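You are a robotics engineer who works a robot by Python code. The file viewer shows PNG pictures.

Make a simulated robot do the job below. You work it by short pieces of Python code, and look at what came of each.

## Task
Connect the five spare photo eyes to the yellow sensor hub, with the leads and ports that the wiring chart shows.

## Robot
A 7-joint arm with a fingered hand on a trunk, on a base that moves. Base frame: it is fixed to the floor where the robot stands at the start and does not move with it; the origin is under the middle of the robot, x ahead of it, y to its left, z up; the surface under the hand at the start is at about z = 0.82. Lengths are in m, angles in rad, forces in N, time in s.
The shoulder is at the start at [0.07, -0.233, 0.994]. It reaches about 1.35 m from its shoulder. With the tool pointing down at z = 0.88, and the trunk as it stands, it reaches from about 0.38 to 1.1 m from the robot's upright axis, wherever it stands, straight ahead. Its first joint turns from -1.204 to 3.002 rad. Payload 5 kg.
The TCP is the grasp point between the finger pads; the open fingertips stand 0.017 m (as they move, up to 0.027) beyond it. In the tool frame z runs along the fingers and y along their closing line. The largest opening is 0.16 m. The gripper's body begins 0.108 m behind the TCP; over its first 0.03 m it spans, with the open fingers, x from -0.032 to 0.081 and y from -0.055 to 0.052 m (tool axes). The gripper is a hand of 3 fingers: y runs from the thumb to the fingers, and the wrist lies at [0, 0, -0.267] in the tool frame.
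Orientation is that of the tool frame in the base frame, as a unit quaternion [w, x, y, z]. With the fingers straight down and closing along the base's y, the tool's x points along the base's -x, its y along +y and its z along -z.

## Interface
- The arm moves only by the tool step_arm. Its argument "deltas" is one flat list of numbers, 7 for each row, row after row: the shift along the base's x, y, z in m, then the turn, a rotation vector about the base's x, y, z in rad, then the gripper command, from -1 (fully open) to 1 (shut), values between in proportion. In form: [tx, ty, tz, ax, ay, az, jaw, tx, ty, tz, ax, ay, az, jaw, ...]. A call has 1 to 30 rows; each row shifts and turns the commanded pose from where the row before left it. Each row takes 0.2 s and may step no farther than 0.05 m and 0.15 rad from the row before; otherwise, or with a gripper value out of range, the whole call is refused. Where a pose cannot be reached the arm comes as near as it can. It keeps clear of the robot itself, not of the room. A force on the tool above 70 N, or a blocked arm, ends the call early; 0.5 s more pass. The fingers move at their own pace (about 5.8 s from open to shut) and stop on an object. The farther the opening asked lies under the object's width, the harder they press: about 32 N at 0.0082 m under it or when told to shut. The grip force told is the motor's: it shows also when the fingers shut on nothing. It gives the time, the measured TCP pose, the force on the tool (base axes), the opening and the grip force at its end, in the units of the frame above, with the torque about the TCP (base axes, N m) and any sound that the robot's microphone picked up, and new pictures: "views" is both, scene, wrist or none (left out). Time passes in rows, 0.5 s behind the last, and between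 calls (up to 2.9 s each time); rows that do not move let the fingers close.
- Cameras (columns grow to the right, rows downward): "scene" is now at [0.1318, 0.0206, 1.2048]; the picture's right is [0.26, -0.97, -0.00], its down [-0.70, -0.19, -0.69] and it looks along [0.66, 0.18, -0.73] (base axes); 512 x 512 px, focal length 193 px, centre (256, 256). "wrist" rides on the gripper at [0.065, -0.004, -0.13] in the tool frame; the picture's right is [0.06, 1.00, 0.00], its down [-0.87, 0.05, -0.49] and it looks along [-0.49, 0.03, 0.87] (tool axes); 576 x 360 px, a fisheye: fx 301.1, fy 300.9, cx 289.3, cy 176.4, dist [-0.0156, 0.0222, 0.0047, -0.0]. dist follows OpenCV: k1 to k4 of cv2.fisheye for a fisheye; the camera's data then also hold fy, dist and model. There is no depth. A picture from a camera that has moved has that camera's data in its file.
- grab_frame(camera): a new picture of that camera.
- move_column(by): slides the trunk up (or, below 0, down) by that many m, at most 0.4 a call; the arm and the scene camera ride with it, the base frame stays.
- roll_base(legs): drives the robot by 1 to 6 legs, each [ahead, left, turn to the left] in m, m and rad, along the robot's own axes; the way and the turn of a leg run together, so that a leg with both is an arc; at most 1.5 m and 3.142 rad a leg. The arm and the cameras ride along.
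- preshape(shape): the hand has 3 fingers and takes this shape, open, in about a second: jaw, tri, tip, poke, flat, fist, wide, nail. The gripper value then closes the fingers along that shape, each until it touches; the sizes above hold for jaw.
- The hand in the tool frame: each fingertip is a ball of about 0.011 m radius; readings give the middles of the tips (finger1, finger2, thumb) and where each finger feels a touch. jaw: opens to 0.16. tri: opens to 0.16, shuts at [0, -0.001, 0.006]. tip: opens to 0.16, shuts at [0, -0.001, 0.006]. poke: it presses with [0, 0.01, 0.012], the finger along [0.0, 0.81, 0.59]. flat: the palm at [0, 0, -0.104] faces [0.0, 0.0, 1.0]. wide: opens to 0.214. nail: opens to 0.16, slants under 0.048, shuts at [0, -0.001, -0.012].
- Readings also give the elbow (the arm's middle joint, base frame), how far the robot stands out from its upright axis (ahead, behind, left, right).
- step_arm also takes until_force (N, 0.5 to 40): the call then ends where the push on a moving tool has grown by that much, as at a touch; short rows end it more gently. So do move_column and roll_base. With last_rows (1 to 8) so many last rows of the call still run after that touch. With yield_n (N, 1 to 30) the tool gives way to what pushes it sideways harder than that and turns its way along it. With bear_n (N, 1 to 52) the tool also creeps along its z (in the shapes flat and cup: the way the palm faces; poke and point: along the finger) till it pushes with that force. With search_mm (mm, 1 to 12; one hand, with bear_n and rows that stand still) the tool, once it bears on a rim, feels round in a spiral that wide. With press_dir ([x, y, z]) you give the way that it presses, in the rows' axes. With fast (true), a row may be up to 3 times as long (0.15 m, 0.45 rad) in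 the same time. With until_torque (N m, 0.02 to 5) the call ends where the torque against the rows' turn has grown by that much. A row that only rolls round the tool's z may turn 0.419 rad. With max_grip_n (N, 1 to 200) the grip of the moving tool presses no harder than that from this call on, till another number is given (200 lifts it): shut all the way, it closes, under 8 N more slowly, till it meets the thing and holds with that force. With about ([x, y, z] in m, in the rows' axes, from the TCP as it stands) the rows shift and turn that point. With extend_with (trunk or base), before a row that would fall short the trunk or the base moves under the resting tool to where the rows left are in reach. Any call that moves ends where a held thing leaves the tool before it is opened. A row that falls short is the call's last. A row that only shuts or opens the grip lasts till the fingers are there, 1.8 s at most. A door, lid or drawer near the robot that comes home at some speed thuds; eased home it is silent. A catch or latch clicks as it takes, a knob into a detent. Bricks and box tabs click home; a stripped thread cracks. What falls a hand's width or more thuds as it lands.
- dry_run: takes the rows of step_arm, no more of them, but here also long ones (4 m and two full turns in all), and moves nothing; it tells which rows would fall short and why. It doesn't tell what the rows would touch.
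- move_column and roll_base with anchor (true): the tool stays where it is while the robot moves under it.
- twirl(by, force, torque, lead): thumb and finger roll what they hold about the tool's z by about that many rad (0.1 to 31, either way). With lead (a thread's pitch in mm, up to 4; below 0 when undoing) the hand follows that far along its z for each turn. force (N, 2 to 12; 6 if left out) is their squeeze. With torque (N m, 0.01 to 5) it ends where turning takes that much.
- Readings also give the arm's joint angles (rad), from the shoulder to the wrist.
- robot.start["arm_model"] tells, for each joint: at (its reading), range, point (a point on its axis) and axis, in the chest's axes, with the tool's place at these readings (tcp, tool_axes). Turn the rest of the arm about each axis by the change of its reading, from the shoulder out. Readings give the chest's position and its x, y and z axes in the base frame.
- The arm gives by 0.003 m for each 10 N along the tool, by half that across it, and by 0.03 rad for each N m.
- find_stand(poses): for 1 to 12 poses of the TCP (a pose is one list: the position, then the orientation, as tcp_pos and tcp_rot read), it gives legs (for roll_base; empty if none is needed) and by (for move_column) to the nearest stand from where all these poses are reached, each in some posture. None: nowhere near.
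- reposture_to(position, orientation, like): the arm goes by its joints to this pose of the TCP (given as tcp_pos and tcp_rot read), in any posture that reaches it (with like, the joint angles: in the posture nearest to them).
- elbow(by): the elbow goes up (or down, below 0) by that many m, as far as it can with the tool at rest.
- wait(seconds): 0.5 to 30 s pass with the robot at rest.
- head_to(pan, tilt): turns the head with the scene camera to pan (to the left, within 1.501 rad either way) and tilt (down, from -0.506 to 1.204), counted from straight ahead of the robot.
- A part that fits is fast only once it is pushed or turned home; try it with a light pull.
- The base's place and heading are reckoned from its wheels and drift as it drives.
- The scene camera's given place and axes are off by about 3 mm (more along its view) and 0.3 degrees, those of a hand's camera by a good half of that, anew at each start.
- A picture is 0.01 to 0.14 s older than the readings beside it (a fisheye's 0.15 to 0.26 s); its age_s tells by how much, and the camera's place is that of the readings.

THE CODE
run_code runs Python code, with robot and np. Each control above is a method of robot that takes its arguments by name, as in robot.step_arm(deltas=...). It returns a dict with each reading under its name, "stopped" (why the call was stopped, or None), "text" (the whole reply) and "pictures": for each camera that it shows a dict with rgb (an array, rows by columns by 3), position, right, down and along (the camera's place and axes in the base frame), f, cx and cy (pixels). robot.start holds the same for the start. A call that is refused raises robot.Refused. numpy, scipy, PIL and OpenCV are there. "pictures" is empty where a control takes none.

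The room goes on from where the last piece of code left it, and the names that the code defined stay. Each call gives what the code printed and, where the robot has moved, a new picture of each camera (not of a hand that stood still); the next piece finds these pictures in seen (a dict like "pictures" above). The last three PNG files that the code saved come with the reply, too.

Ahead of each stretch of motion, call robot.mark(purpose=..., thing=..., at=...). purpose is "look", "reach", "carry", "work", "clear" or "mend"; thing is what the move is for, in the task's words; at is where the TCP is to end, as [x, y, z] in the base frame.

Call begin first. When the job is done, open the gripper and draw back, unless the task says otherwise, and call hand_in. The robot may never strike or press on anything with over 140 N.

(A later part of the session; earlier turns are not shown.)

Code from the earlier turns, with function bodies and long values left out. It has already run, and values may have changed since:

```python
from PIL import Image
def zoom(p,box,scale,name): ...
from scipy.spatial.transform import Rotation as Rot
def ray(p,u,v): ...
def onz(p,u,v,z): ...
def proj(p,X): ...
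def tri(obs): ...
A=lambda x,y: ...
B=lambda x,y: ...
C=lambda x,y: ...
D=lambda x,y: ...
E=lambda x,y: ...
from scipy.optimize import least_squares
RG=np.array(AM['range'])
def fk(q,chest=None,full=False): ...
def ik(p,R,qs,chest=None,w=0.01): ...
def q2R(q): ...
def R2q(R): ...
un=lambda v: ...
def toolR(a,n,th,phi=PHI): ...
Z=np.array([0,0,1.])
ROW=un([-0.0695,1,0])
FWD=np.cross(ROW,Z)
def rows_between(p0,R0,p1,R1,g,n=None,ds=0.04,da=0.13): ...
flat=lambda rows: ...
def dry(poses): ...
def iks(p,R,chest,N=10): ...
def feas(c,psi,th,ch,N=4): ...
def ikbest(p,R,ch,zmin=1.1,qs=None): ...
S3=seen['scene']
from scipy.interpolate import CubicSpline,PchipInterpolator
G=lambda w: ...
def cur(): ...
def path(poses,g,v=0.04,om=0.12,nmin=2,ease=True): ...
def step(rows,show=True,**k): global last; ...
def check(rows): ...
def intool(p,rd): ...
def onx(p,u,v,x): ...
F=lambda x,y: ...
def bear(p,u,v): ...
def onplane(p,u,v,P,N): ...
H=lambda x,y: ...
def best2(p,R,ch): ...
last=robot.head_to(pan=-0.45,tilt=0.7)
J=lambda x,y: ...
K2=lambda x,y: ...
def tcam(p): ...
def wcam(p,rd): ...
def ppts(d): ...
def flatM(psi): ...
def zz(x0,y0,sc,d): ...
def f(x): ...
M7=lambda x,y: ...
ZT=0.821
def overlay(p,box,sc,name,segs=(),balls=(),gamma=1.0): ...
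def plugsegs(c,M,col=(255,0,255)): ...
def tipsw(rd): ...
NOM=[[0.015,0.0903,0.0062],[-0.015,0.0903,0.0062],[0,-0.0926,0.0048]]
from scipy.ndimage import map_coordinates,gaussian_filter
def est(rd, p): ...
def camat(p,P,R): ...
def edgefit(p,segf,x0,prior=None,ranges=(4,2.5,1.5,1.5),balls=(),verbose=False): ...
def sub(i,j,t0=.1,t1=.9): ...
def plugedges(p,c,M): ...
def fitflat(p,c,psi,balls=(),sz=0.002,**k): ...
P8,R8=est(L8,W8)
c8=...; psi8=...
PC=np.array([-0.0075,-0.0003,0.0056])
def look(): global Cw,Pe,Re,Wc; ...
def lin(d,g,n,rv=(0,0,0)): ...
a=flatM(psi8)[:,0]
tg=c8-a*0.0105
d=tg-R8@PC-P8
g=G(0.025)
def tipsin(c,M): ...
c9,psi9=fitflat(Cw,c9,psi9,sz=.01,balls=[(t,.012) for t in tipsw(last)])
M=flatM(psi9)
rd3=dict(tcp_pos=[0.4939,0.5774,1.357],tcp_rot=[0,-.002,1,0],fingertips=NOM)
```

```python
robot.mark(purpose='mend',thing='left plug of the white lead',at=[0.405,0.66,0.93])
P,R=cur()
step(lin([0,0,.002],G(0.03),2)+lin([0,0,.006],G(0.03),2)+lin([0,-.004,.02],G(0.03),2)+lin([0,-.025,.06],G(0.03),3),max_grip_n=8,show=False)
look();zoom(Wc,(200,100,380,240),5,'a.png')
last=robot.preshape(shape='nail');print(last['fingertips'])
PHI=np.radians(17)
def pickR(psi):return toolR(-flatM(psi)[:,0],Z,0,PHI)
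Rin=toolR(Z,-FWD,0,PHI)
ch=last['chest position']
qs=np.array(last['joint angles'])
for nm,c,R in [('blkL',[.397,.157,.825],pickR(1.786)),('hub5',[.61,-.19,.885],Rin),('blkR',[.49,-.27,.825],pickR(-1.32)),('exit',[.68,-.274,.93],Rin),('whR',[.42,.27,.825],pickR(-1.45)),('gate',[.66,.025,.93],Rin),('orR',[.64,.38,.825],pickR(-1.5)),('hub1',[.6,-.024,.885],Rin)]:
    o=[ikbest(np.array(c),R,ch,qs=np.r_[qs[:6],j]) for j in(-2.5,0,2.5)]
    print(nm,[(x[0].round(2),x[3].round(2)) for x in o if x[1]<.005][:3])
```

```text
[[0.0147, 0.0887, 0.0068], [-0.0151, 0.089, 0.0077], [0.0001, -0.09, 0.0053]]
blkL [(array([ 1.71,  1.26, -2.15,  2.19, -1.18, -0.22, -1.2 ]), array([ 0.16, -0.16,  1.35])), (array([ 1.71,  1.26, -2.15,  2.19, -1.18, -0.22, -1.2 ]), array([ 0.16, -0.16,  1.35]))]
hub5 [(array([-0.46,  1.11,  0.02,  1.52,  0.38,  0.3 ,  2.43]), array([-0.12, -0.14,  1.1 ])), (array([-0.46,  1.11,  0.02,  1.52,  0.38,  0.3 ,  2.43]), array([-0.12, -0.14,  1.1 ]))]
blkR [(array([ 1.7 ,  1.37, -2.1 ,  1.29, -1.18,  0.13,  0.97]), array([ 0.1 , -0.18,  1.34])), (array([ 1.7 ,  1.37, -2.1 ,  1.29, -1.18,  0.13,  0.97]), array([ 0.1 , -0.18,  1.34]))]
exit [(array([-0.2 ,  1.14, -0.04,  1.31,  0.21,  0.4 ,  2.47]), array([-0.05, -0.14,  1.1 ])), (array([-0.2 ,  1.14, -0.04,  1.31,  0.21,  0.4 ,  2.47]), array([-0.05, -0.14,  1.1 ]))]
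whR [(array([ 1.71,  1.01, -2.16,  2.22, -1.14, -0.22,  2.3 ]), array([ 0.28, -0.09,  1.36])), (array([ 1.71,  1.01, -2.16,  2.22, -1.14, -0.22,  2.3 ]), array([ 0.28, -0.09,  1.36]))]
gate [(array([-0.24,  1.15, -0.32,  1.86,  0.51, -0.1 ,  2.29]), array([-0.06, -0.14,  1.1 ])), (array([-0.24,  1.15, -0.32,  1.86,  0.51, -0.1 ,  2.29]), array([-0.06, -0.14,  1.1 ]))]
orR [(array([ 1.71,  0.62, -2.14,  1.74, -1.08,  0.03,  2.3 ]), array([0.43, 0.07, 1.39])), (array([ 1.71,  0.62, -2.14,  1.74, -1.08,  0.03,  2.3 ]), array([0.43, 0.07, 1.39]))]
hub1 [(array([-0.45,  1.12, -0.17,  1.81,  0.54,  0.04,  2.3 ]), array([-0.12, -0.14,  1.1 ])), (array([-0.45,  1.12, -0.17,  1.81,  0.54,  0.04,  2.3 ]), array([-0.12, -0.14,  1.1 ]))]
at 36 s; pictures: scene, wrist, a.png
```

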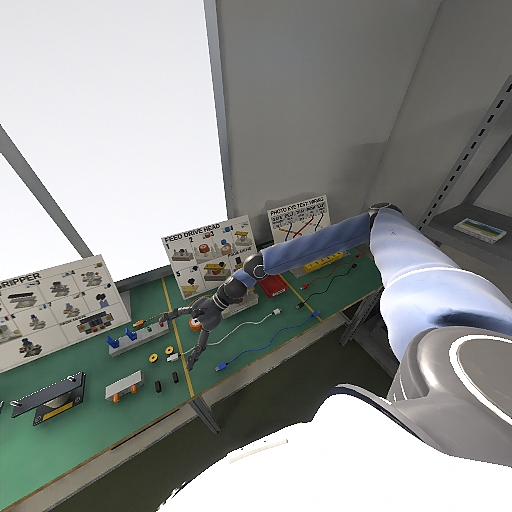

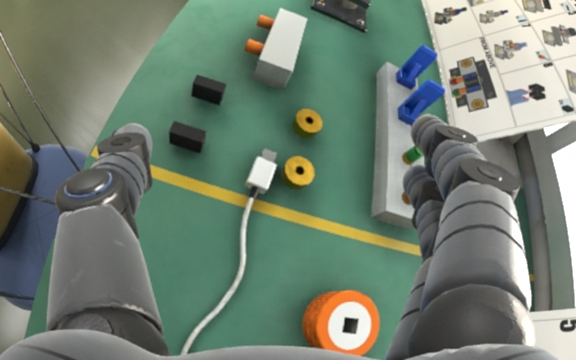

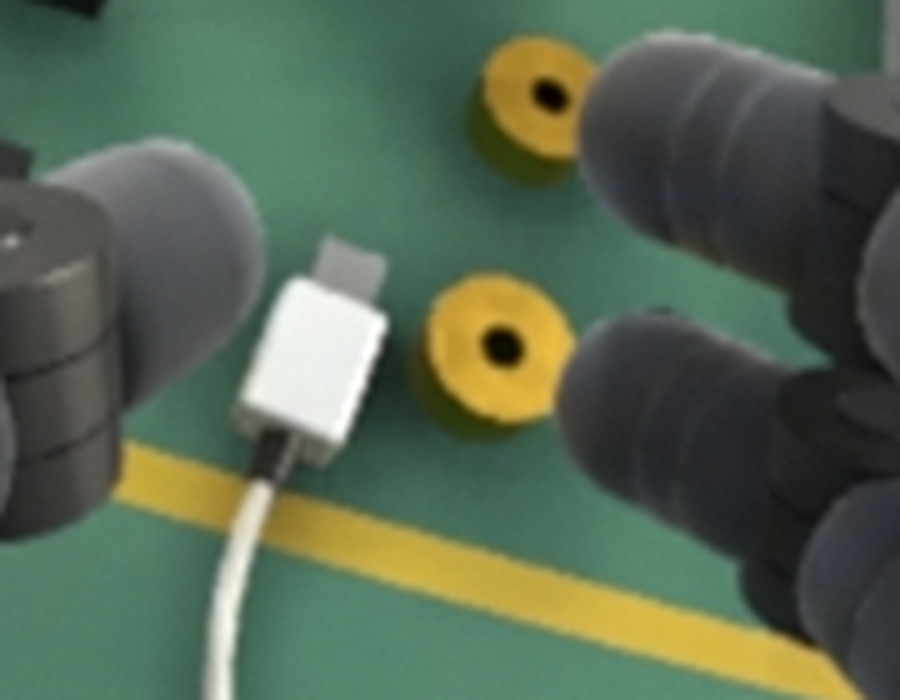

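```python
robot.mark(purpose='reach',thing='left plug of the black lead',at=[0.402,0.143,0.822])
ZT=0.820
PC=np.array([-0.0075,-0.0005,-0.012])
psi=1.786;c=np.array([.400,.157,ZT+.006]);R=pickR(psi)
tgt=c-flatM(psi)[:,0]*.007-R@PC;tgt[2]=ZT+.055
Rm=pickR(np.pi)
rows=path([([.40,.40,1.0],Rm),(tgt,R)],G(0.03),v=0.03,om=0.13);print(len(rows),tgt)
if check(rows): step(rows)
look();print(Pe)
overlay(Cw,(180,60,400,260),5,'a.png',plugsegs(c,flatM(psi)),[(Pe+Re@np.array(t),.011) for t in last['fingertips']],gamma=.7)
```

```text
26 [0.4047 0.1434 0.875 ]
would fall short: row 6, 7, 8, 9, 10, 11, 12, 13, 14, 15, 16, 17, 18, 19, 20, 21, 24 (row 6: joint 7 at its end (1 is at the shoulder); short by 0.015 m and 0.105 rad; another posture of the arm reaches the last pose; with extend_with the robot looks for a place from which the rows are in reach)
[0.4047 0.6658 0.934 ]
at 36 s; pictures: scene, wrist, a.png
```

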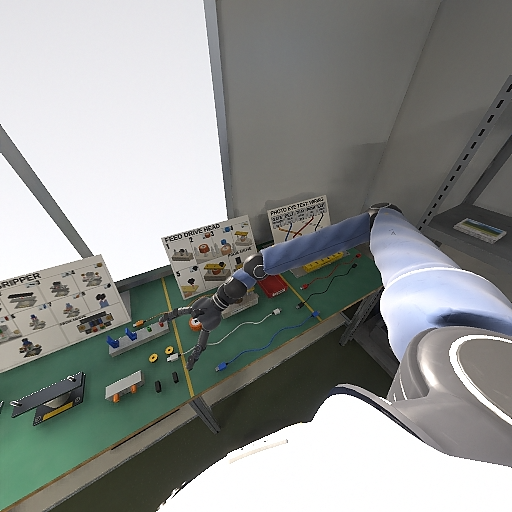

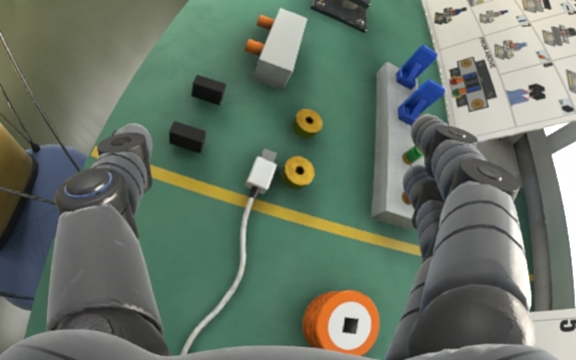

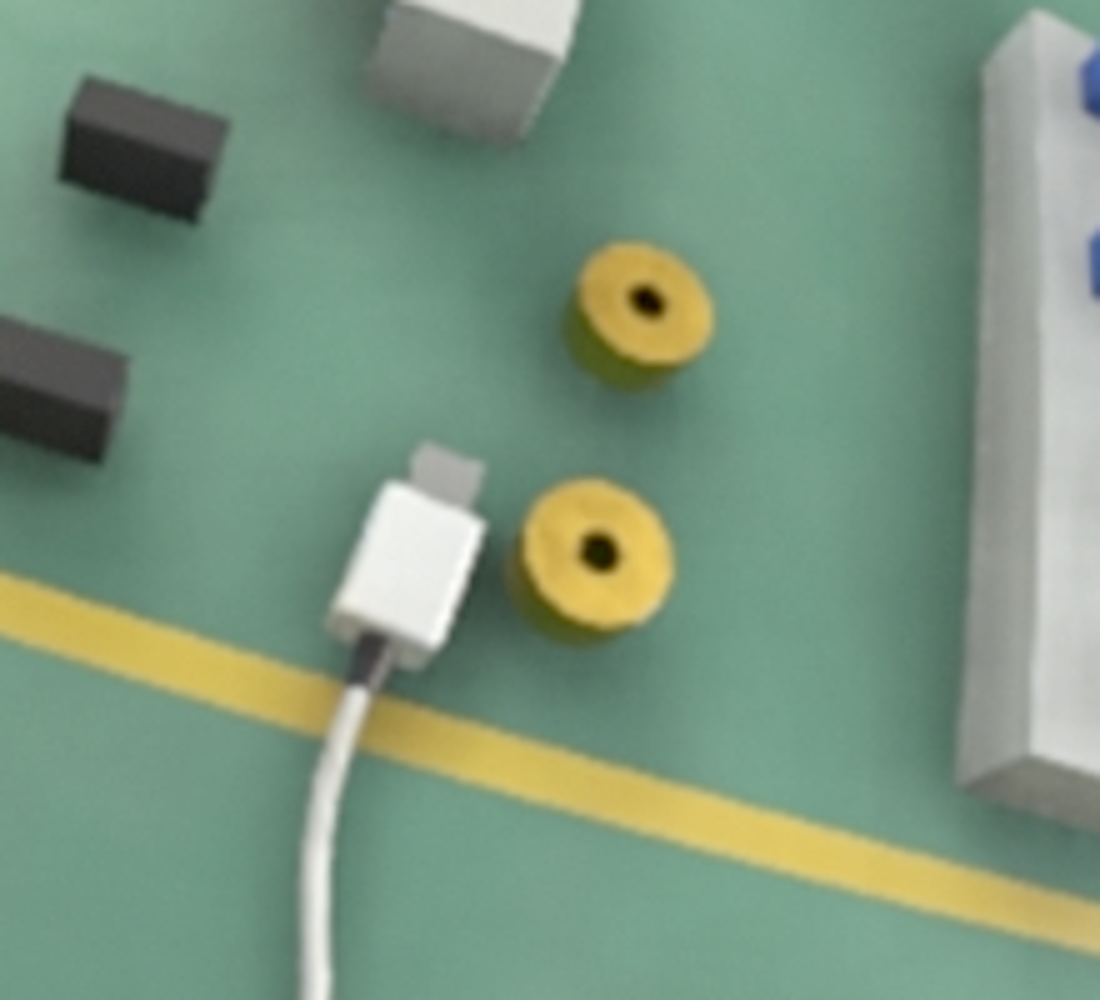

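```python
def ikz(p,R,ez,qs,ch=None):
    def f(q):
        a=fk(q,ch,True);return np.r_[(a[0]-p)*30,10*Rot.from_matrix(a[1]@R.T).as_rotvec(),a[2][3][2]-ez]
    lo=RG[:,0].copy();hi=RG[:,1].copy();lo[6]=-9;hi[6]=9
    o=least_squares(f,np.clip(qs,lo+1e-3,hi-1e-3),bounds=(lo,hi));return o.x,np.linalg.norm(o.fun[:6])/10,fk(o.x,ch,True)[2]
for nm,c,R,sd in [('hub5',[.61,-.19,.885],Rin,[-.46,1.11,.02,1.52,.38,.3,2.43]),('gate',[.66,.025,.93],Rin,[-.46,1.11,.02,1.52,.38,.3,2.43]),('blkL',[.397,.157,.825],pickR(1.786),[1.7,1.26,-2.15,2.19,-1.18,-.22,-1.2])]:
    q=np.array(sd);print(nm)
    for ez in np.arange(0.9,1.75,.1):
        q,e,pts=ikz(np.array(c),R,ez,q);print('  ',q.round(2),round(e,3),pts[3].round(2),pts[4].round(2))
```

```text
hub5
   [-0.22  0.62  0.59  1.51 -0.52  0.27  1.86] 0.0 [-0.11  0.02  0.9 ] [ 0.25 -0.2   0.91]
   [-0.39  0.87  0.31  1.53 -0.04  0.33  2.17] 0.0 [-0.14 -0.07  1.  ] [ 0.25 -0.19  0.9 ]
   [-0.46  1.11  0.02  1.52  0.38  0.3   2.43] 0.0 [-0.12 -0.14  1.1 ] [ 0.25 -0.19  0.9 ]
   [-0.2   1.36 -0.61  1.48  0.8   0.16  2.7 ] 0.0 [-0.04 -0.18  1.2 ] [ 0.25 -0.2   0.89]
   [ 1.35  1.35 -2.57  1.42  1.2  -0.1   2.94] 0.0 [ 0.09 -0.18  1.28] [ 0.25 -0.22  0.89]
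   [ 1.35  1.35 -2.57  1.42  1.2  -0.1   2.94] 0.0 [ 0.09 -0.18  1.28] [ 0.25 -0.22  0.89]
   [ 1.35  1.35 -2.57  1.42  1.2  -0.1   2.94] 0.001 [ 0.09 -0.18  1.28] [ 0.25 -0.22  0.89]
   [ 1.35  1.35 -2.57  1.42  1.2  -0.1   2.94] 0.001 [ 0.09 -0.18  1.28] [ 0.25 -0.22  0.89]
   [ 1.35  1.35 -2.57  1.42  1.2  -0.1   2.94] 0.001 [ 0.09 -0.18  1.28] [ 0.25 -0.22  0.89]
gate
   [-0.26  0.63  0.26  1.87 -0.15 -0.05  1.95] 0.0 [-0.12  0.03  0.9 ] [ 0.3  -0.    0.93]
   [-0.31  0.91  0.01  1.87  0.2  -0.06  2.13] 0.0 [-0.11 -0.08  1.  ] [ 0.3  -0.    0.93]
   [-0.24  1.15 -0.32  1.86  0.51 -0.1   2.29] 0.0 [-0.06 -0.14  1.1 ] [ 0.3  -0.01  0.92]
   [ 0.31  1.36 -1.12  1.84  0.82 -0.19  2.44] 0.0 [ 0.02 -0.18  1.2 ] [ 0.3  -0.02  0.92]
   [ 1.48  1.27 -2.57  1.81  1.16 -0.35  2.59] 0.0 [ 0.14 -0.16  1.29] [ 0.31 -0.03  0.92]
   [ 1.48  1.27 -2.57  1.81  1.15 -0.35  2.59] 0.0 [ 0.14 -0.16  1.29] [ 0.31 -0.03  0.92]
   [ 1.48  1.27 -2.57  1.81  1.15 -0.35  2.59] 0.001 [ 0.14 -0.16  1.29] [ 0.31 -0.03  0.92]
   [ 1.48  1.27 -2.57  1.81  1.15 -0.35  2.59] 0.001 [ 0.14 -0.16  1.29] [ 0.31 -0.03  0.92]
   [ 1.48  1.27 -2.57  1.81  1.15 -0.35  2.59] 0.001 [ 0.14 -0.16  1.29] [ 0.31 -0.03  0.92]
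blkL
   [ 0.92  1.28 -1.18  2.17 -1.47 -0.29 -1.23] 0.002 [ 0.12 -0.16  1.23] [0.42 0.14 1.18]
   [ 0.92  1.28 -1.19  2.17 -1.47 -0.29 -1.23] 0.001 [ 0.12 -0.16  1.23] [0.42 0.14 1.18]
   [ 0.92  1.28 -1.19  2.17 -1.47 -0.28 -1.23] 0.001 [ 0.12 -0.16  1.23] [0.42 0.14 1.18]
   [ 0.92  1.28 -1.19  2.17 -1.47 -0.28 -1.23] 0.0 [ 0.12 -0.16  1.24] [0.42 0.14 1.18]
   [ 1.39  1.3  -1.75  2.18 -1.31 -0.24 -1.22] 0.0 [ 0.14 -0.16  1.3 ] [0.41 0.14 1.18]
   [ 1.95  1.18 -2.47  2.19 -1.05 -0.19 -1.18] 0.0 [ 0.19 -0.14  1.4 ] [0.41 0.15 1.18]
   [ 2.02  1.15 -2.57  2.2  -0.99 -0.18 -1.17] 0.0 [ 0.2  -0.14  1.42] [0.41 0.15 1.18]
   [ 2.02  1.15 -2.57  2.2  -0.99 -0.18 -1.17] 0.0 [ 0.2  -0.14  1.42] [0.41 0.15 1.18]
   [ 2.02  1.15 -2.57  2.2  -0.99 -0.18 -1.17] 0.001 [ 0.2  -0.14  1.42] [0.41 0.15 1.18]
at 36 s; pictures: none, as the robot has not moved
```

```python
psi=1.786;c=np.array([.400,.157,ZT+.006]);R=pickR(psi)
tgt=c-flatM(psi)[:,0]*.007-R@PC;tgt[2]=ZT+.055
rows=path([([.40,.42,0.99],Rot.from_rotvec([.35,0,0]).as_matrix()@pickR(0)),(tgt,R)],G(0.03),v=0.03,om=0.13);print(len(rows),tgt)
print(dry([([.4,.42,1],pickR(0)),(tgt,R),(tgt-[0,0,.055],R),([.45,.05,.98],pickR(0)),([.5,-.1,.98],pickR(-1.8)),([.6,-.19,.95],Rin),([.61,-.19,.885],Rin),([.5,-.2,.98],pickR(-1.8)),([.49,-.27,.82],pickR(-1.32)),([.68,-.274,.93],Rin)]))
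if check(rows):
    step(rows);look();print(Pe)
    overlay(Cw,(180,60,400,260),5,'a.png',plugsegs(c,flatM(psi)),[(Pe+Re@np.array(t),.011) for t in last['fingertips']],gamma=.7)
```

```text
27 [0.4047 0.1434 0.875 ]
every row is in reach
fingertips at the last pose, as now bent (base frame): [[0.694, -0.355, 0.968], [0.694, -0.363, 0.94], [0.68, -0.188, 0.901]]
t: 41.4
tcp_pos: [0.406, 0.1432, 0.8725]
tcp_rot: [0.002, 0.863, -0.505, -0.001]
wrist_force: [-0.1, 0.5, 0.1]
moment: [0.02, 0.01, -0.03]
width: 0.0303
finger_force: 0.0
fingertips: [[0.015, 0.0254, -0.0121], [-0.0147, 0.0251, -0.012], [-0.0003, -0.0266, -0.0131]]
joint angles: [1.836, 1.288, -2.157, 2.208, -1.265, -0.138, -1.192]
elbow: [0.1401, -0.1575, 1.3741]
joints allow a turn about the tool's z of: [4.189, -1.745]
chest position: [-0.1177, 0.596, 1.3445]
[0.4059 0.1432 0.8729]
at 41 s; pictures: scene, wrist, a.png
```

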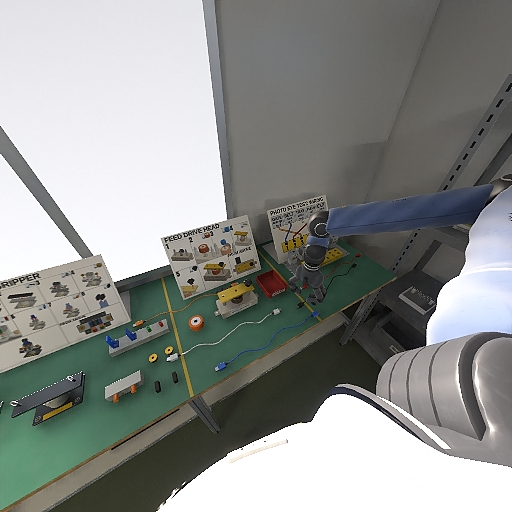

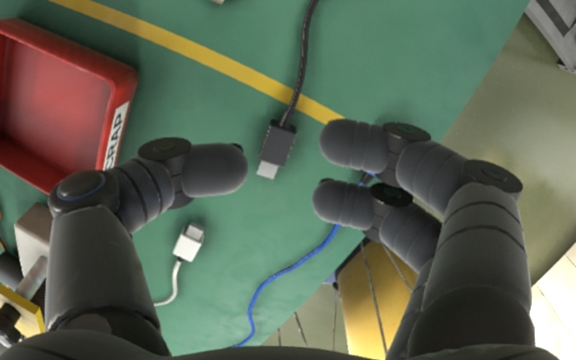

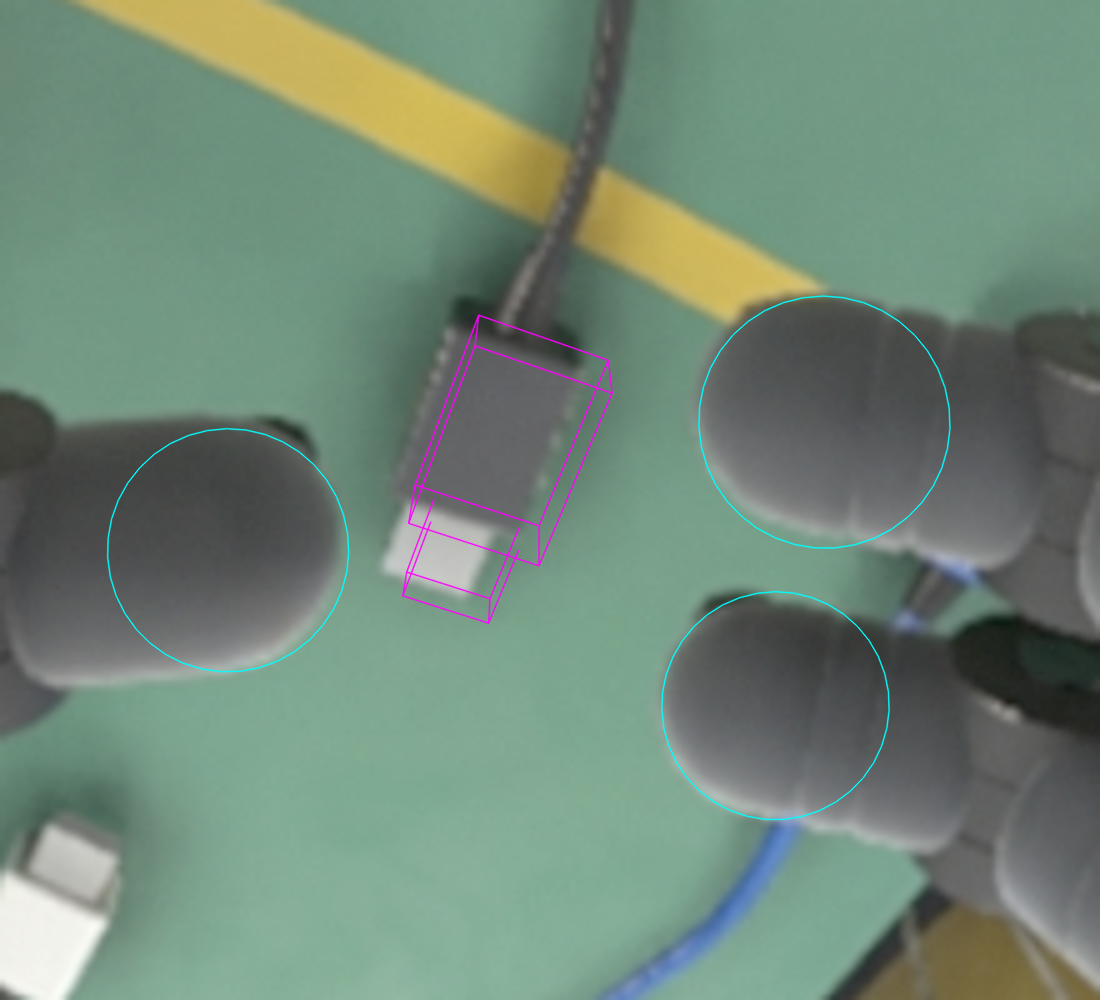

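```python
def grads(p,sg=1.0):
    im=np.sqrt(p['rgb'].astype(float)/255)*255
    return gaussian_filter(im,(sg,sg,0),order=(0,1,0)),gaussian_filter(im,(sg,sg,0),order=(1,0,0))
def escore(p,gr,E,n=4):
    t=((np.arange(n)+.5)/n)[None,:,None];X=E[:,:1]+(E[:,1:]-E[:,:1])*t
    uv=proj(p,X.reshape(-1,3)).reshape(len(E),n,2);tg=uv[:,-1]-uv[:,0];tg/=np.linalg.norm(tg,axis=1)[:,None]+1e-9
    i=np.clip(uv[...,1].round().astype(int),0,359);j=np.clip(uv[...,0].round().astype(int),0,575)
    g=-gr[0][i,j]*tg[:,None,1:2]+gr[1][i,j]*tg[:,None,0:1]
    return np.sqrt(np.linalg.norm(g,axis=2)).mean()
def findflat(p,c,psi,rad=.008,dpsi=.12,sz=.001):
    gr=grads(p);c=np.array(c,float);best=(-1,)
    for ps in psi+np.arange(-dpsi,dpsi+.01,.06):
        M=flatM(ps);E=plugedges(p,c,M)@M.T
        for dx in np.arange(-rad,rad+1e-4,.0008):
            for dy in np.arange(-rad,rad+1e-4,.0008):
                sc=escore(p,gr,E+c+[dx,dy,0])
                if sc>best[0]:best=(sc,c+[dx,dy,0],ps)
    return fitflat(p,best[1],best[2],sz=sz,ranges=(2,1.5,1.5),balls=[(Pe+Re@np.array(t),.0125) for t in last['fingertips']])
cp,psi=findflat(Cw,c,1.786);print(cp,psi,fitflat(Cw,cp,psi,sz=.05))
overlay(Cw,(230,100,330,200),7,'a.png',plugsegs(cp,flatM(psi)),gamma=.7)
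T_=tcam(Wc);print('thumb dip',onx(T_,165,148,.0145),'pip',onx(T_,80,184,.016));print('f1 dip',onx(T_,407,131,.028),'pip',onx(T_,497,172,.029))
```

```text
n 21 rms 0.29
n 23 rms 0.26
[0.4035 0.155  0.8259] 1.7772247676574977 (array([0.4019, 0.1593, 0.8168]), np.float64(1.779657036206153))
thumb dip [ 0.0145 -0.0496 -0.0244] pip [ 0.016  -0.0698 -0.0583]
f1 dip [ 0.028   0.0473 -0.025 ] pip [ 0.029   0.0696 -0.0578]
at 41 s; pictures: a.png
```

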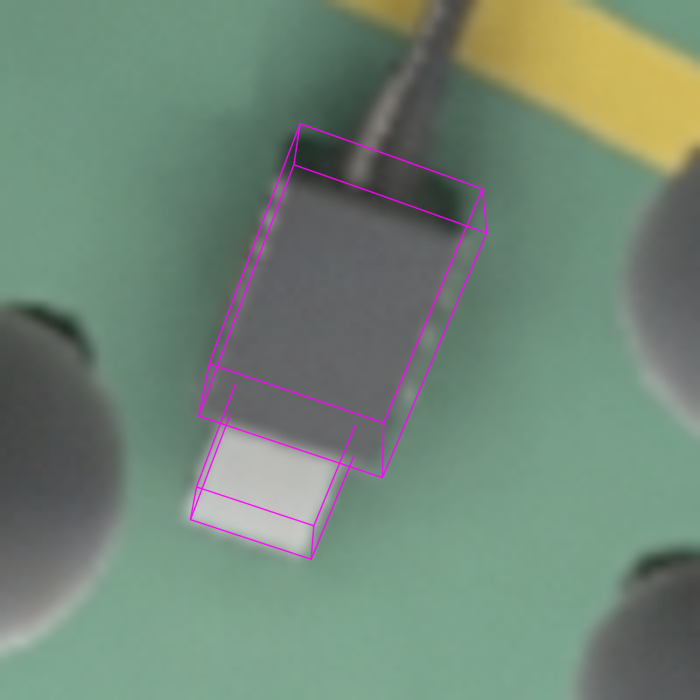

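```python
def descend(cp,psi,ap=-.0065,w=0.027,zs=0.828):
    R=pickR(psi);t=cp+flatM(psi)[:,0]*ap-R@PC;t[2]=zs
    d=t-Pe;rv=Rot.from_matrix(R@Re.T).as_rotvec();g=G(w)
    n=max(2,int(np.linalg.norm(rv)/.1)+1,int(np.linalg.norm(d[:2])/.01)+1)
    step(lin([d[0],d[1],d[2]*.45],g,n,rv)+lin([0,0,d[2]*.4],g,2)+lin([0,0,d[2]*.15],g,2),show=False)
    step(lin([0,0,-.014],g,14),until_force=2.5)
    look()
descend(np.array([.4032,.156,.826]),1.778)
cp,psi=findflat(Cw,[.4032,.156,Pe[2]+.005],1.778,rad=.004,dpsi=.06);M=flatM(psi);print(Pe,cp,psi,fitflat(Cw,cp,psi,sz=.05));print(tipsin(cp,M))
overlay(Cw,(210,100,370,230),6,'a.png',plugsegs(cp,M),gamma=.7)
```

```text
t: 46.1
tcp_pos: [0.4074, 0.1422, 0.8196]
tcp_rot: [-0.001, 0.863, -0.506, 0.001]
wrist_force: [-0.6, -1.4, 2.7]
moment: [-0.02, 0.03, 0.0]
width: 0.0264
finger_force: 0.0
fingertips: [[0.0149, 0.0235, -0.0113], [-0.0153, 0.0239, -0.0114], [0.0001, -0.0251, -0.0131]]
touch: [[0.0151, 0.018, -0.0016], [-0.0149, 0.0186, -0.0017], -]
joint angles: [1.689, 1.274, -2.122, 2.155, -1.18, -0.213, -1.239]
elbow: [0.1513, -0.1549, 1.3494]
joints allow a turn about the tool's z of: [4.189, -1.745]
chest position: [-0.1155, 0.5961, 1.3446]
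stopped in row 11: the force on the tool changed by as much as was asked; the commanded pose now lies on the row's line, as far along as the tool got
n 30 rms 0.32
n 30 rms 0.32
[0.4074 0.1417 0.8191] [0.4029 0.1591 0.824 ] 1.8045332266922856 (array([0.4027, 0.1595, 0.8233]), np.float64(1.8056513184964886))
[[-0.0388 -0.0182  0.0063]
 [-0.0098 -0.0268  0.0064]
 [-0.0113  0.0245  0.0083]]
at 46 s; pictures: scene, wrist, a.png
```

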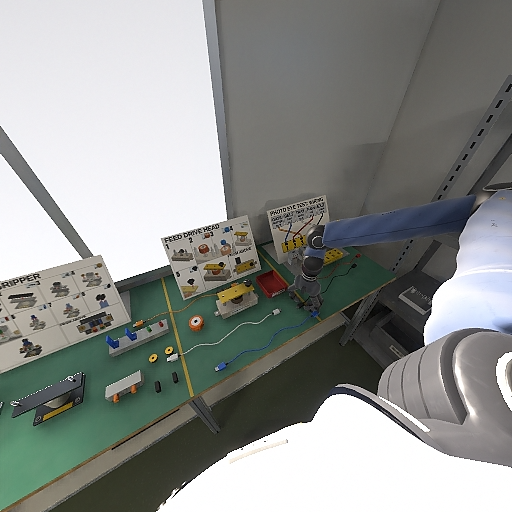

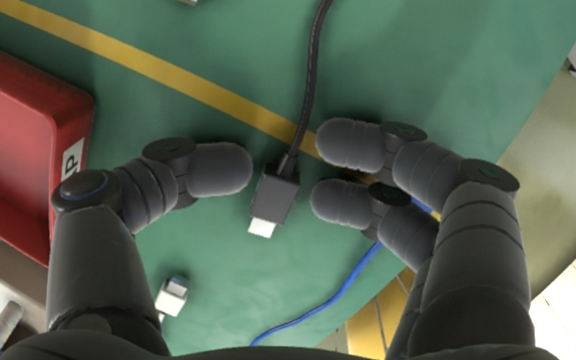

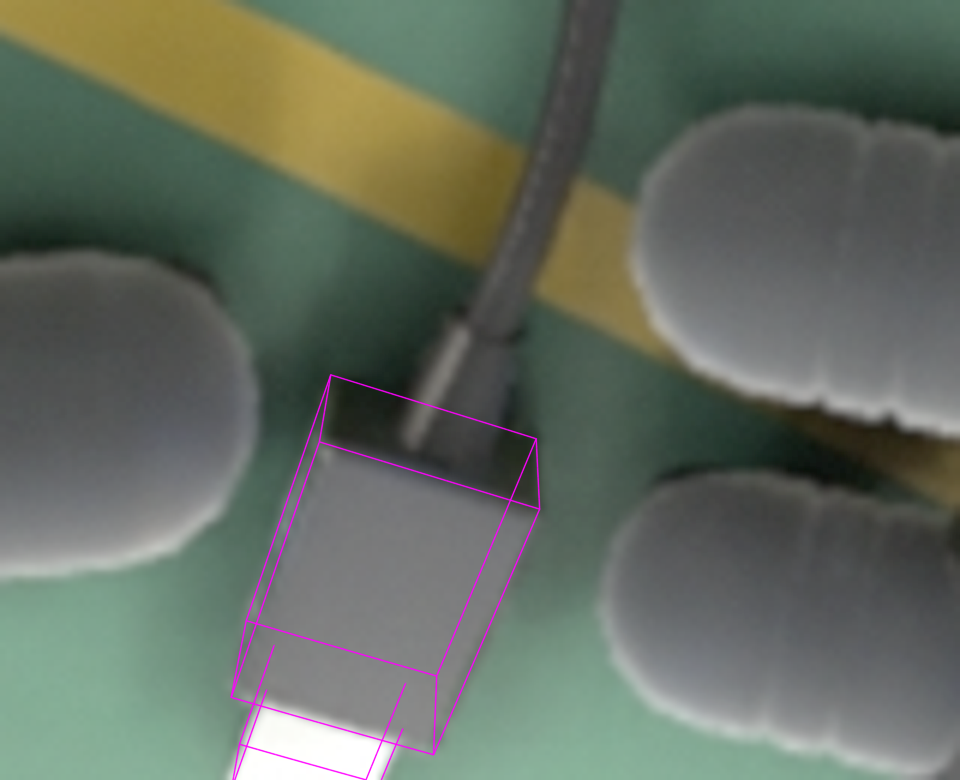

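```python
step(lin(M[:,0]*.0025+M[:,1]*.001,G(0.0264),2)+lin([0,0,0],G(0.008),6),bear_n=3,max_grip_n=6)
look()
cp,psi=findflat(Cw,cp,psi,rad=.004,dpsi=.18,sz=.004);M=flatM(psi);print(Pe,cp,psi);print(tipsin(cp,M))
overlay(Cw,(200,100,370,260),6,'a.png',plugsegs(cp,M),gamma=.7)
```

```text
t: 49.9
tcp_pos: [0.4083, 0.1448, 0.8184]
tcp_rot: [-0.001, 0.863, -0.506, 0.001]
wrist_force: [-0.7, -1.2, 4.4]
mean force: [0.06, -0.06, 3.09]
moment: [0.04, 0.05, 0.0]
width: 0.0121
finger_force: 5.9
fingertips: [[0.015, 0.0148, -0.0136], [-0.0155, 0.015, -0.0128], [0.0, -0.0178, -0.0136]]
touch: [[0.0153, 0.0159, -0.0018], [-0.0135, 0.0103, -0.0084], [-0.002, -0.0107, -0.011]]
joint angles: [1.684, 1.269, -2.119, 2.155, -1.176, -0.216, -1.234]
elbow: [0.1576, -0.1528, 1.345]
joints allow a turn about the tool's z of: [4.189, -1.745]
chest position: [-0.1157, 0.5963, 1.3447]
n 14 rms 0.29
[0.4083 0.1445 0.8182] [0.4045 0.1608 0.8234] 1.8852916924869159
[[-0.0342 -0.0131  0.0084]
 [-0.0043 -0.0192  0.0076]
 [-0.0132  0.016   0.0085]]
at 50 s; pictures: scene, wrist, a.png
```

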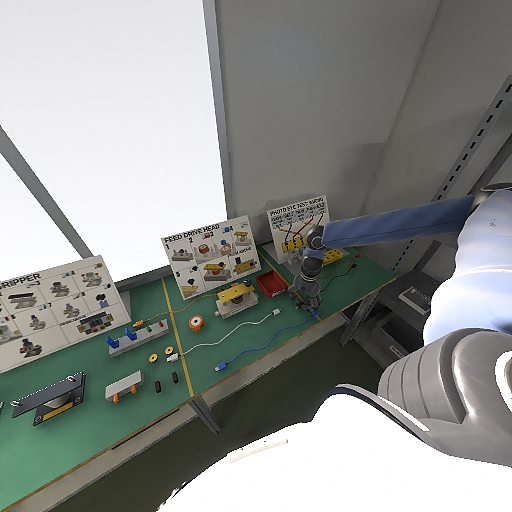

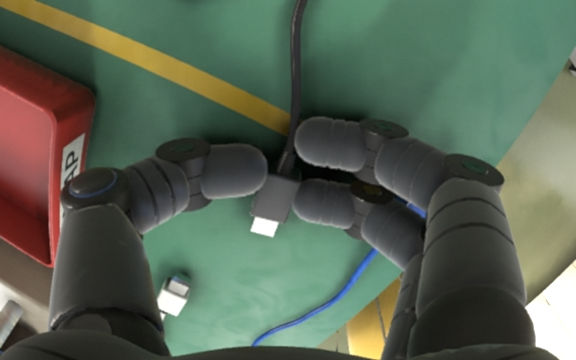

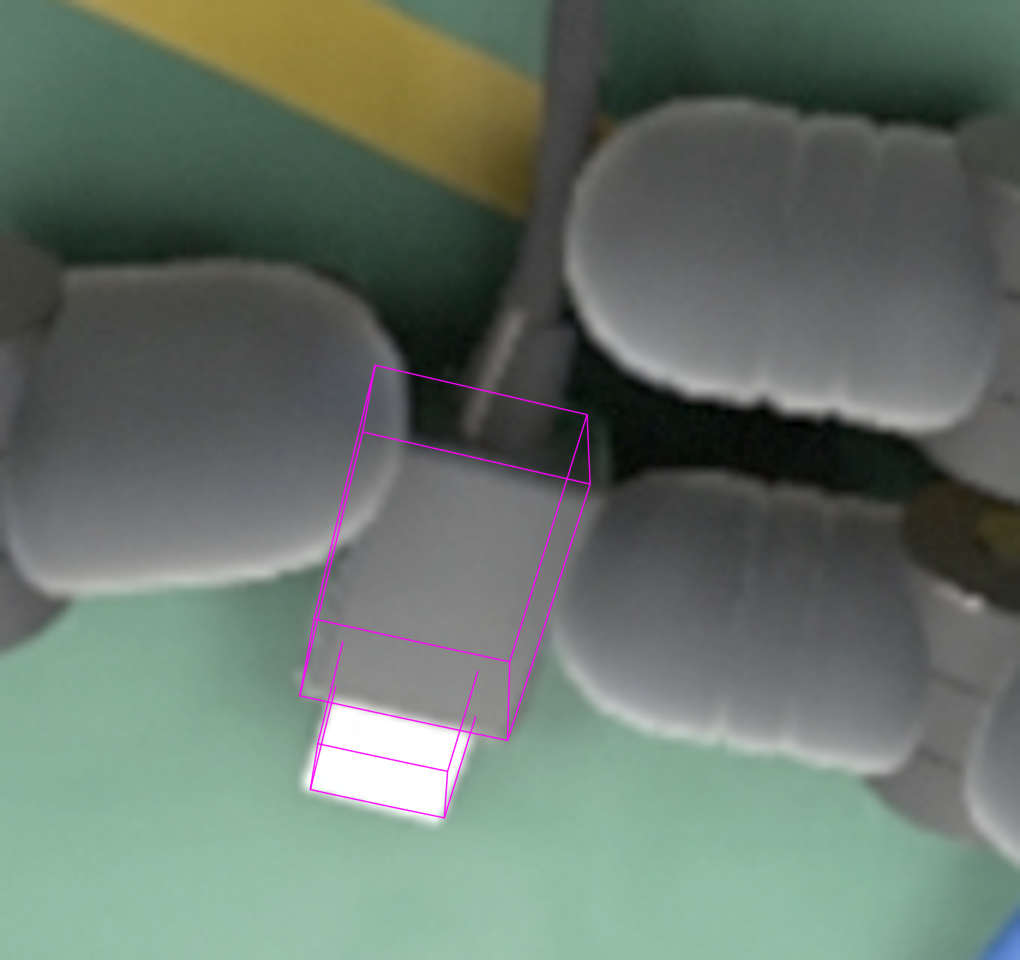

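```python
Wg=Wc
robot.mark(purpose='carry',thing='black lead to hub port 5',at=[0.615,-0.192,0.888])
g=G(0.008)
step(lin([0,0,.016],g,3)+lin([0,0,.04],g,4))
look()
def side(ims,box,sc,name,gamma=.7):
    o=[np.array(Image.fromarray(p['rgb']).crop(box).resize(((box[2]-box[0])*sc,(box[3]-box[1])*sc),Image.BICUBIC)) for p in ims]
    Image.fromarray(((np.hstack(o)/255.)**gamma*255).astype(np.uint8)).save(name)
side([Wg,Wc],(225,120,330,250),6,'a.png')
```

```text
t: 51.6
tcp_pos: [0.4077, 0.1447, 0.8722]
tcp_rot: [-0.002, 0.863, -0.506, 0.001]
wrist_force: [0.2, -0.3, -0.8]
moment: [0.01, 0.01, 0.02]
width: 0.0121
finger_force: 6.2
fingertips: [[0.0148, 0.0159, -0.0116], [-0.0148, 0.016, -0.0117], [0.0, -0.0178, -0.0136]]
touch: [-, [-0.013, 0.0073, -0.0116], [-0.0031, -0.0092, -0.0144]]
joint angles: [1.751, 1.302, -2.059, 2.206, -1.285, -0.154, -1.199]
elbow: [0.1391, -0.1579, 1.359]
joints allow a turn about the tool's z of: [4.189, -1.745]
chest position: [-0.1156, 0.5961, 1.3446]
at 52 s; pictures: scene, wrist, a.png
```

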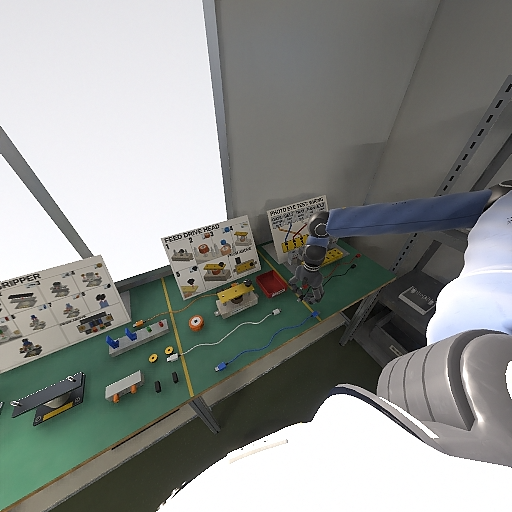

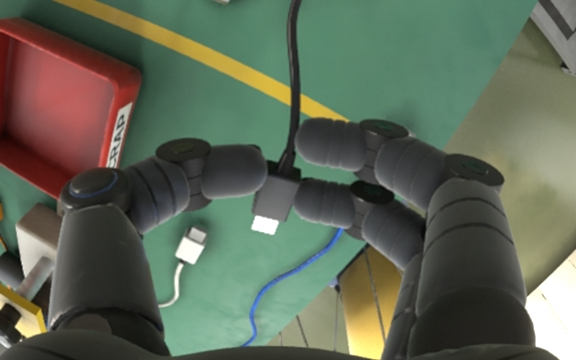

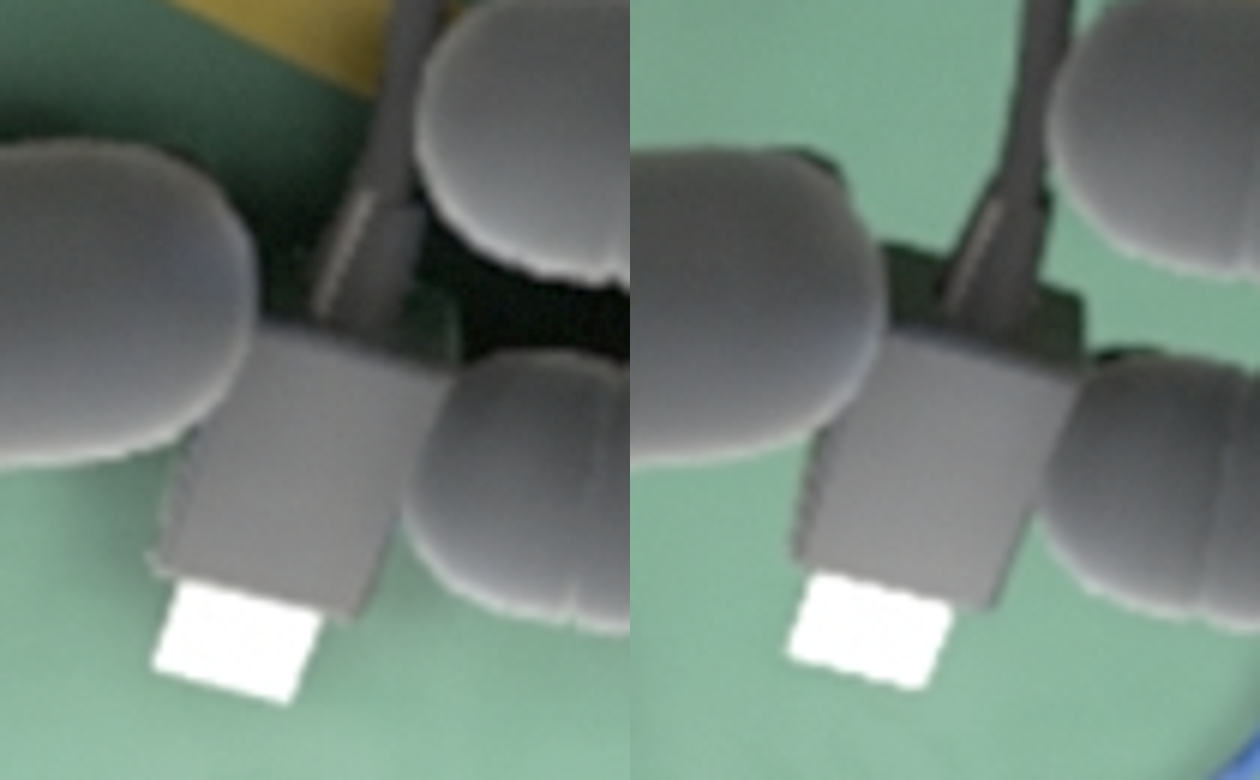

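```python
Wl=Wc
HUB=lambda i:np.array([.5955,-.024,.860])-ROW*.042*(i-1)
SEN=lambda i:np.array([.6606,.0253,.9048])-ROW*.075*i
TIP=np.array([-.039,-.010,-.006])
tgt=HUB(5)+[0,0,.04]-Rin@TIP-FWD*.01;print(tgt)
rows=path([([.41,.06,.95],pickR(0.4)),([.43,-.08,.98],pickR(-1.2)),([.49,-.19,.98],Rot.from_rotvec(-ROW*.6).as_matrix()@pickR(-2.4)),(tgt,Rin)],g,v=0.025,om=0.13);print(len(rows))
if check(rows):
    step(rows);look();print(Pe)
    zoom(Wc,(150,60,450,330),4,'a.png');zoom(robot.grab_frame(camera='scene')['pictures']['scene'],(260,190,420,330),6,'b.png')
```

```text
[ 0.603  -0.19    0.9402]
43
would fall short: row 10, 11, 12, 13, 14 (row 10: joint 3, 5 at its end (1 is at the shoulder); short by 0.014 m and 0.14 rad; another posture of the arm reaches the last pose; with extend_with the robot looks for a place from which the rows are in reach)
at 52 s; pictures: scene, wrist
```

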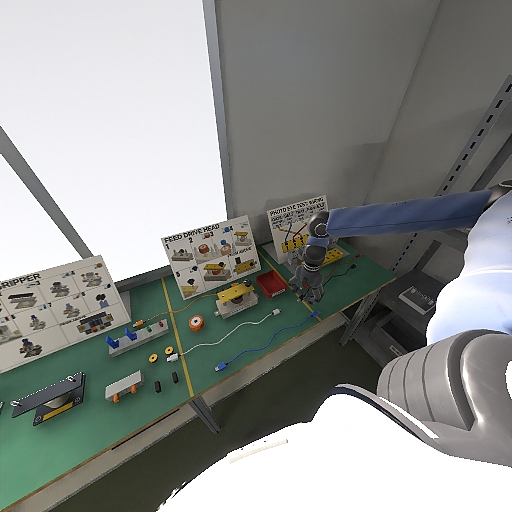

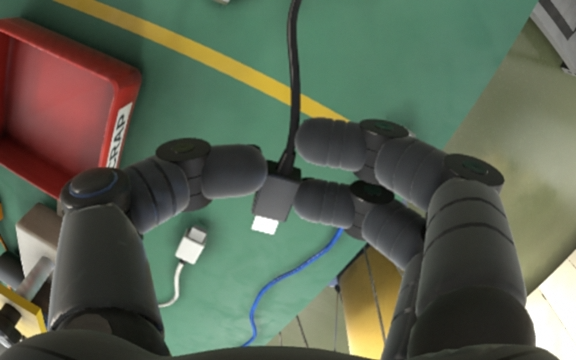

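```python
PSIN=np.arctan2(-FWD[1],-FWD[0])
def PR(pitch,psi):return Rot.from_rotvec(-ROW*pitch).as_matrix()@pickR(psi)
print(PSIN,Rot.from_matrix(PR(np.pi/2,PSIN)@Rin.T).magnitude())
def sweep(ps,pit0,psi0,pit1,psi1,Rend=None,ex=1.0,N=10):
    p0=cur()[0];ps=np.array([p0]+list(ps),float);Pq=PchipInterpolator(np.linspace(0,1,len(ps)),ps);out=[]
    for t in np.linspace(0,1,N+1)[1:]:out.append((Pq(t),PR(pit0+(pit1-pit0)*t**ex,psi0+(psi1-psi0)*t)))
    if Rend is not None:
        dv=Rot.from_matrix(Rend@out[-1][1].T).as_rotvec()
        out=[(p,Rot.from_rotvec(dv*(i+1)/N).as_matrix()@R) for i,(p,R) in enumerate(out)]
    return out
rows=path(sweep([[.42,.07,.95],[.45,-.06,.98],[.51,-.18,.98],tgt],0,1.78,np.pi/2,PSIN,ex=1.2),g,v=0.025,om=0.134);print(len(rows))
if check(rows):
    step(rows);look();print(Pe)
    zoom(Wc,(150,60,450,330),4,'a.png');zoom(robot.grab_frame(camera='scene')['pictures']['scene'],(260,190,420,330),6,'b.png')
```

```text
-3.072204231190905 1.240281847232489e-16
39
t: 60.7
tcp_pos: [0.6051, -0.1895, 0.9408]
tcp_rot: [0.079, 0.696, 0.126, 0.703]
wrist_force: [-0.2, -0.4, -0.4]
moment: [0.03, 0.03, -0.05]
width: 0.012
finger_force: 5.9
fingertips: [[0.0148, 0.0159, -0.0116], [-0.0148, 0.016, -0.0117], [0.0, -0.0178, -0.0136]]
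touch: [-, [-0.0131, 0.0072, -0.0124], [-0.002, -0.0088, -0.0142]]
joint angles: [2.84, 2.445, -2.559, 1.616, -0.422, 0.227, 2.0]
elbow: [-0.1386, -0.0059, 0.936]
joints allow a turn about the tool's z of: [1.047, -4.887]
chest position: [-0.1173, 0.5947, 1.3441]
[ 0.6042 -0.1904  0.9406]
at 61 s; pictures: scene, wrist, a.png, b.png
```

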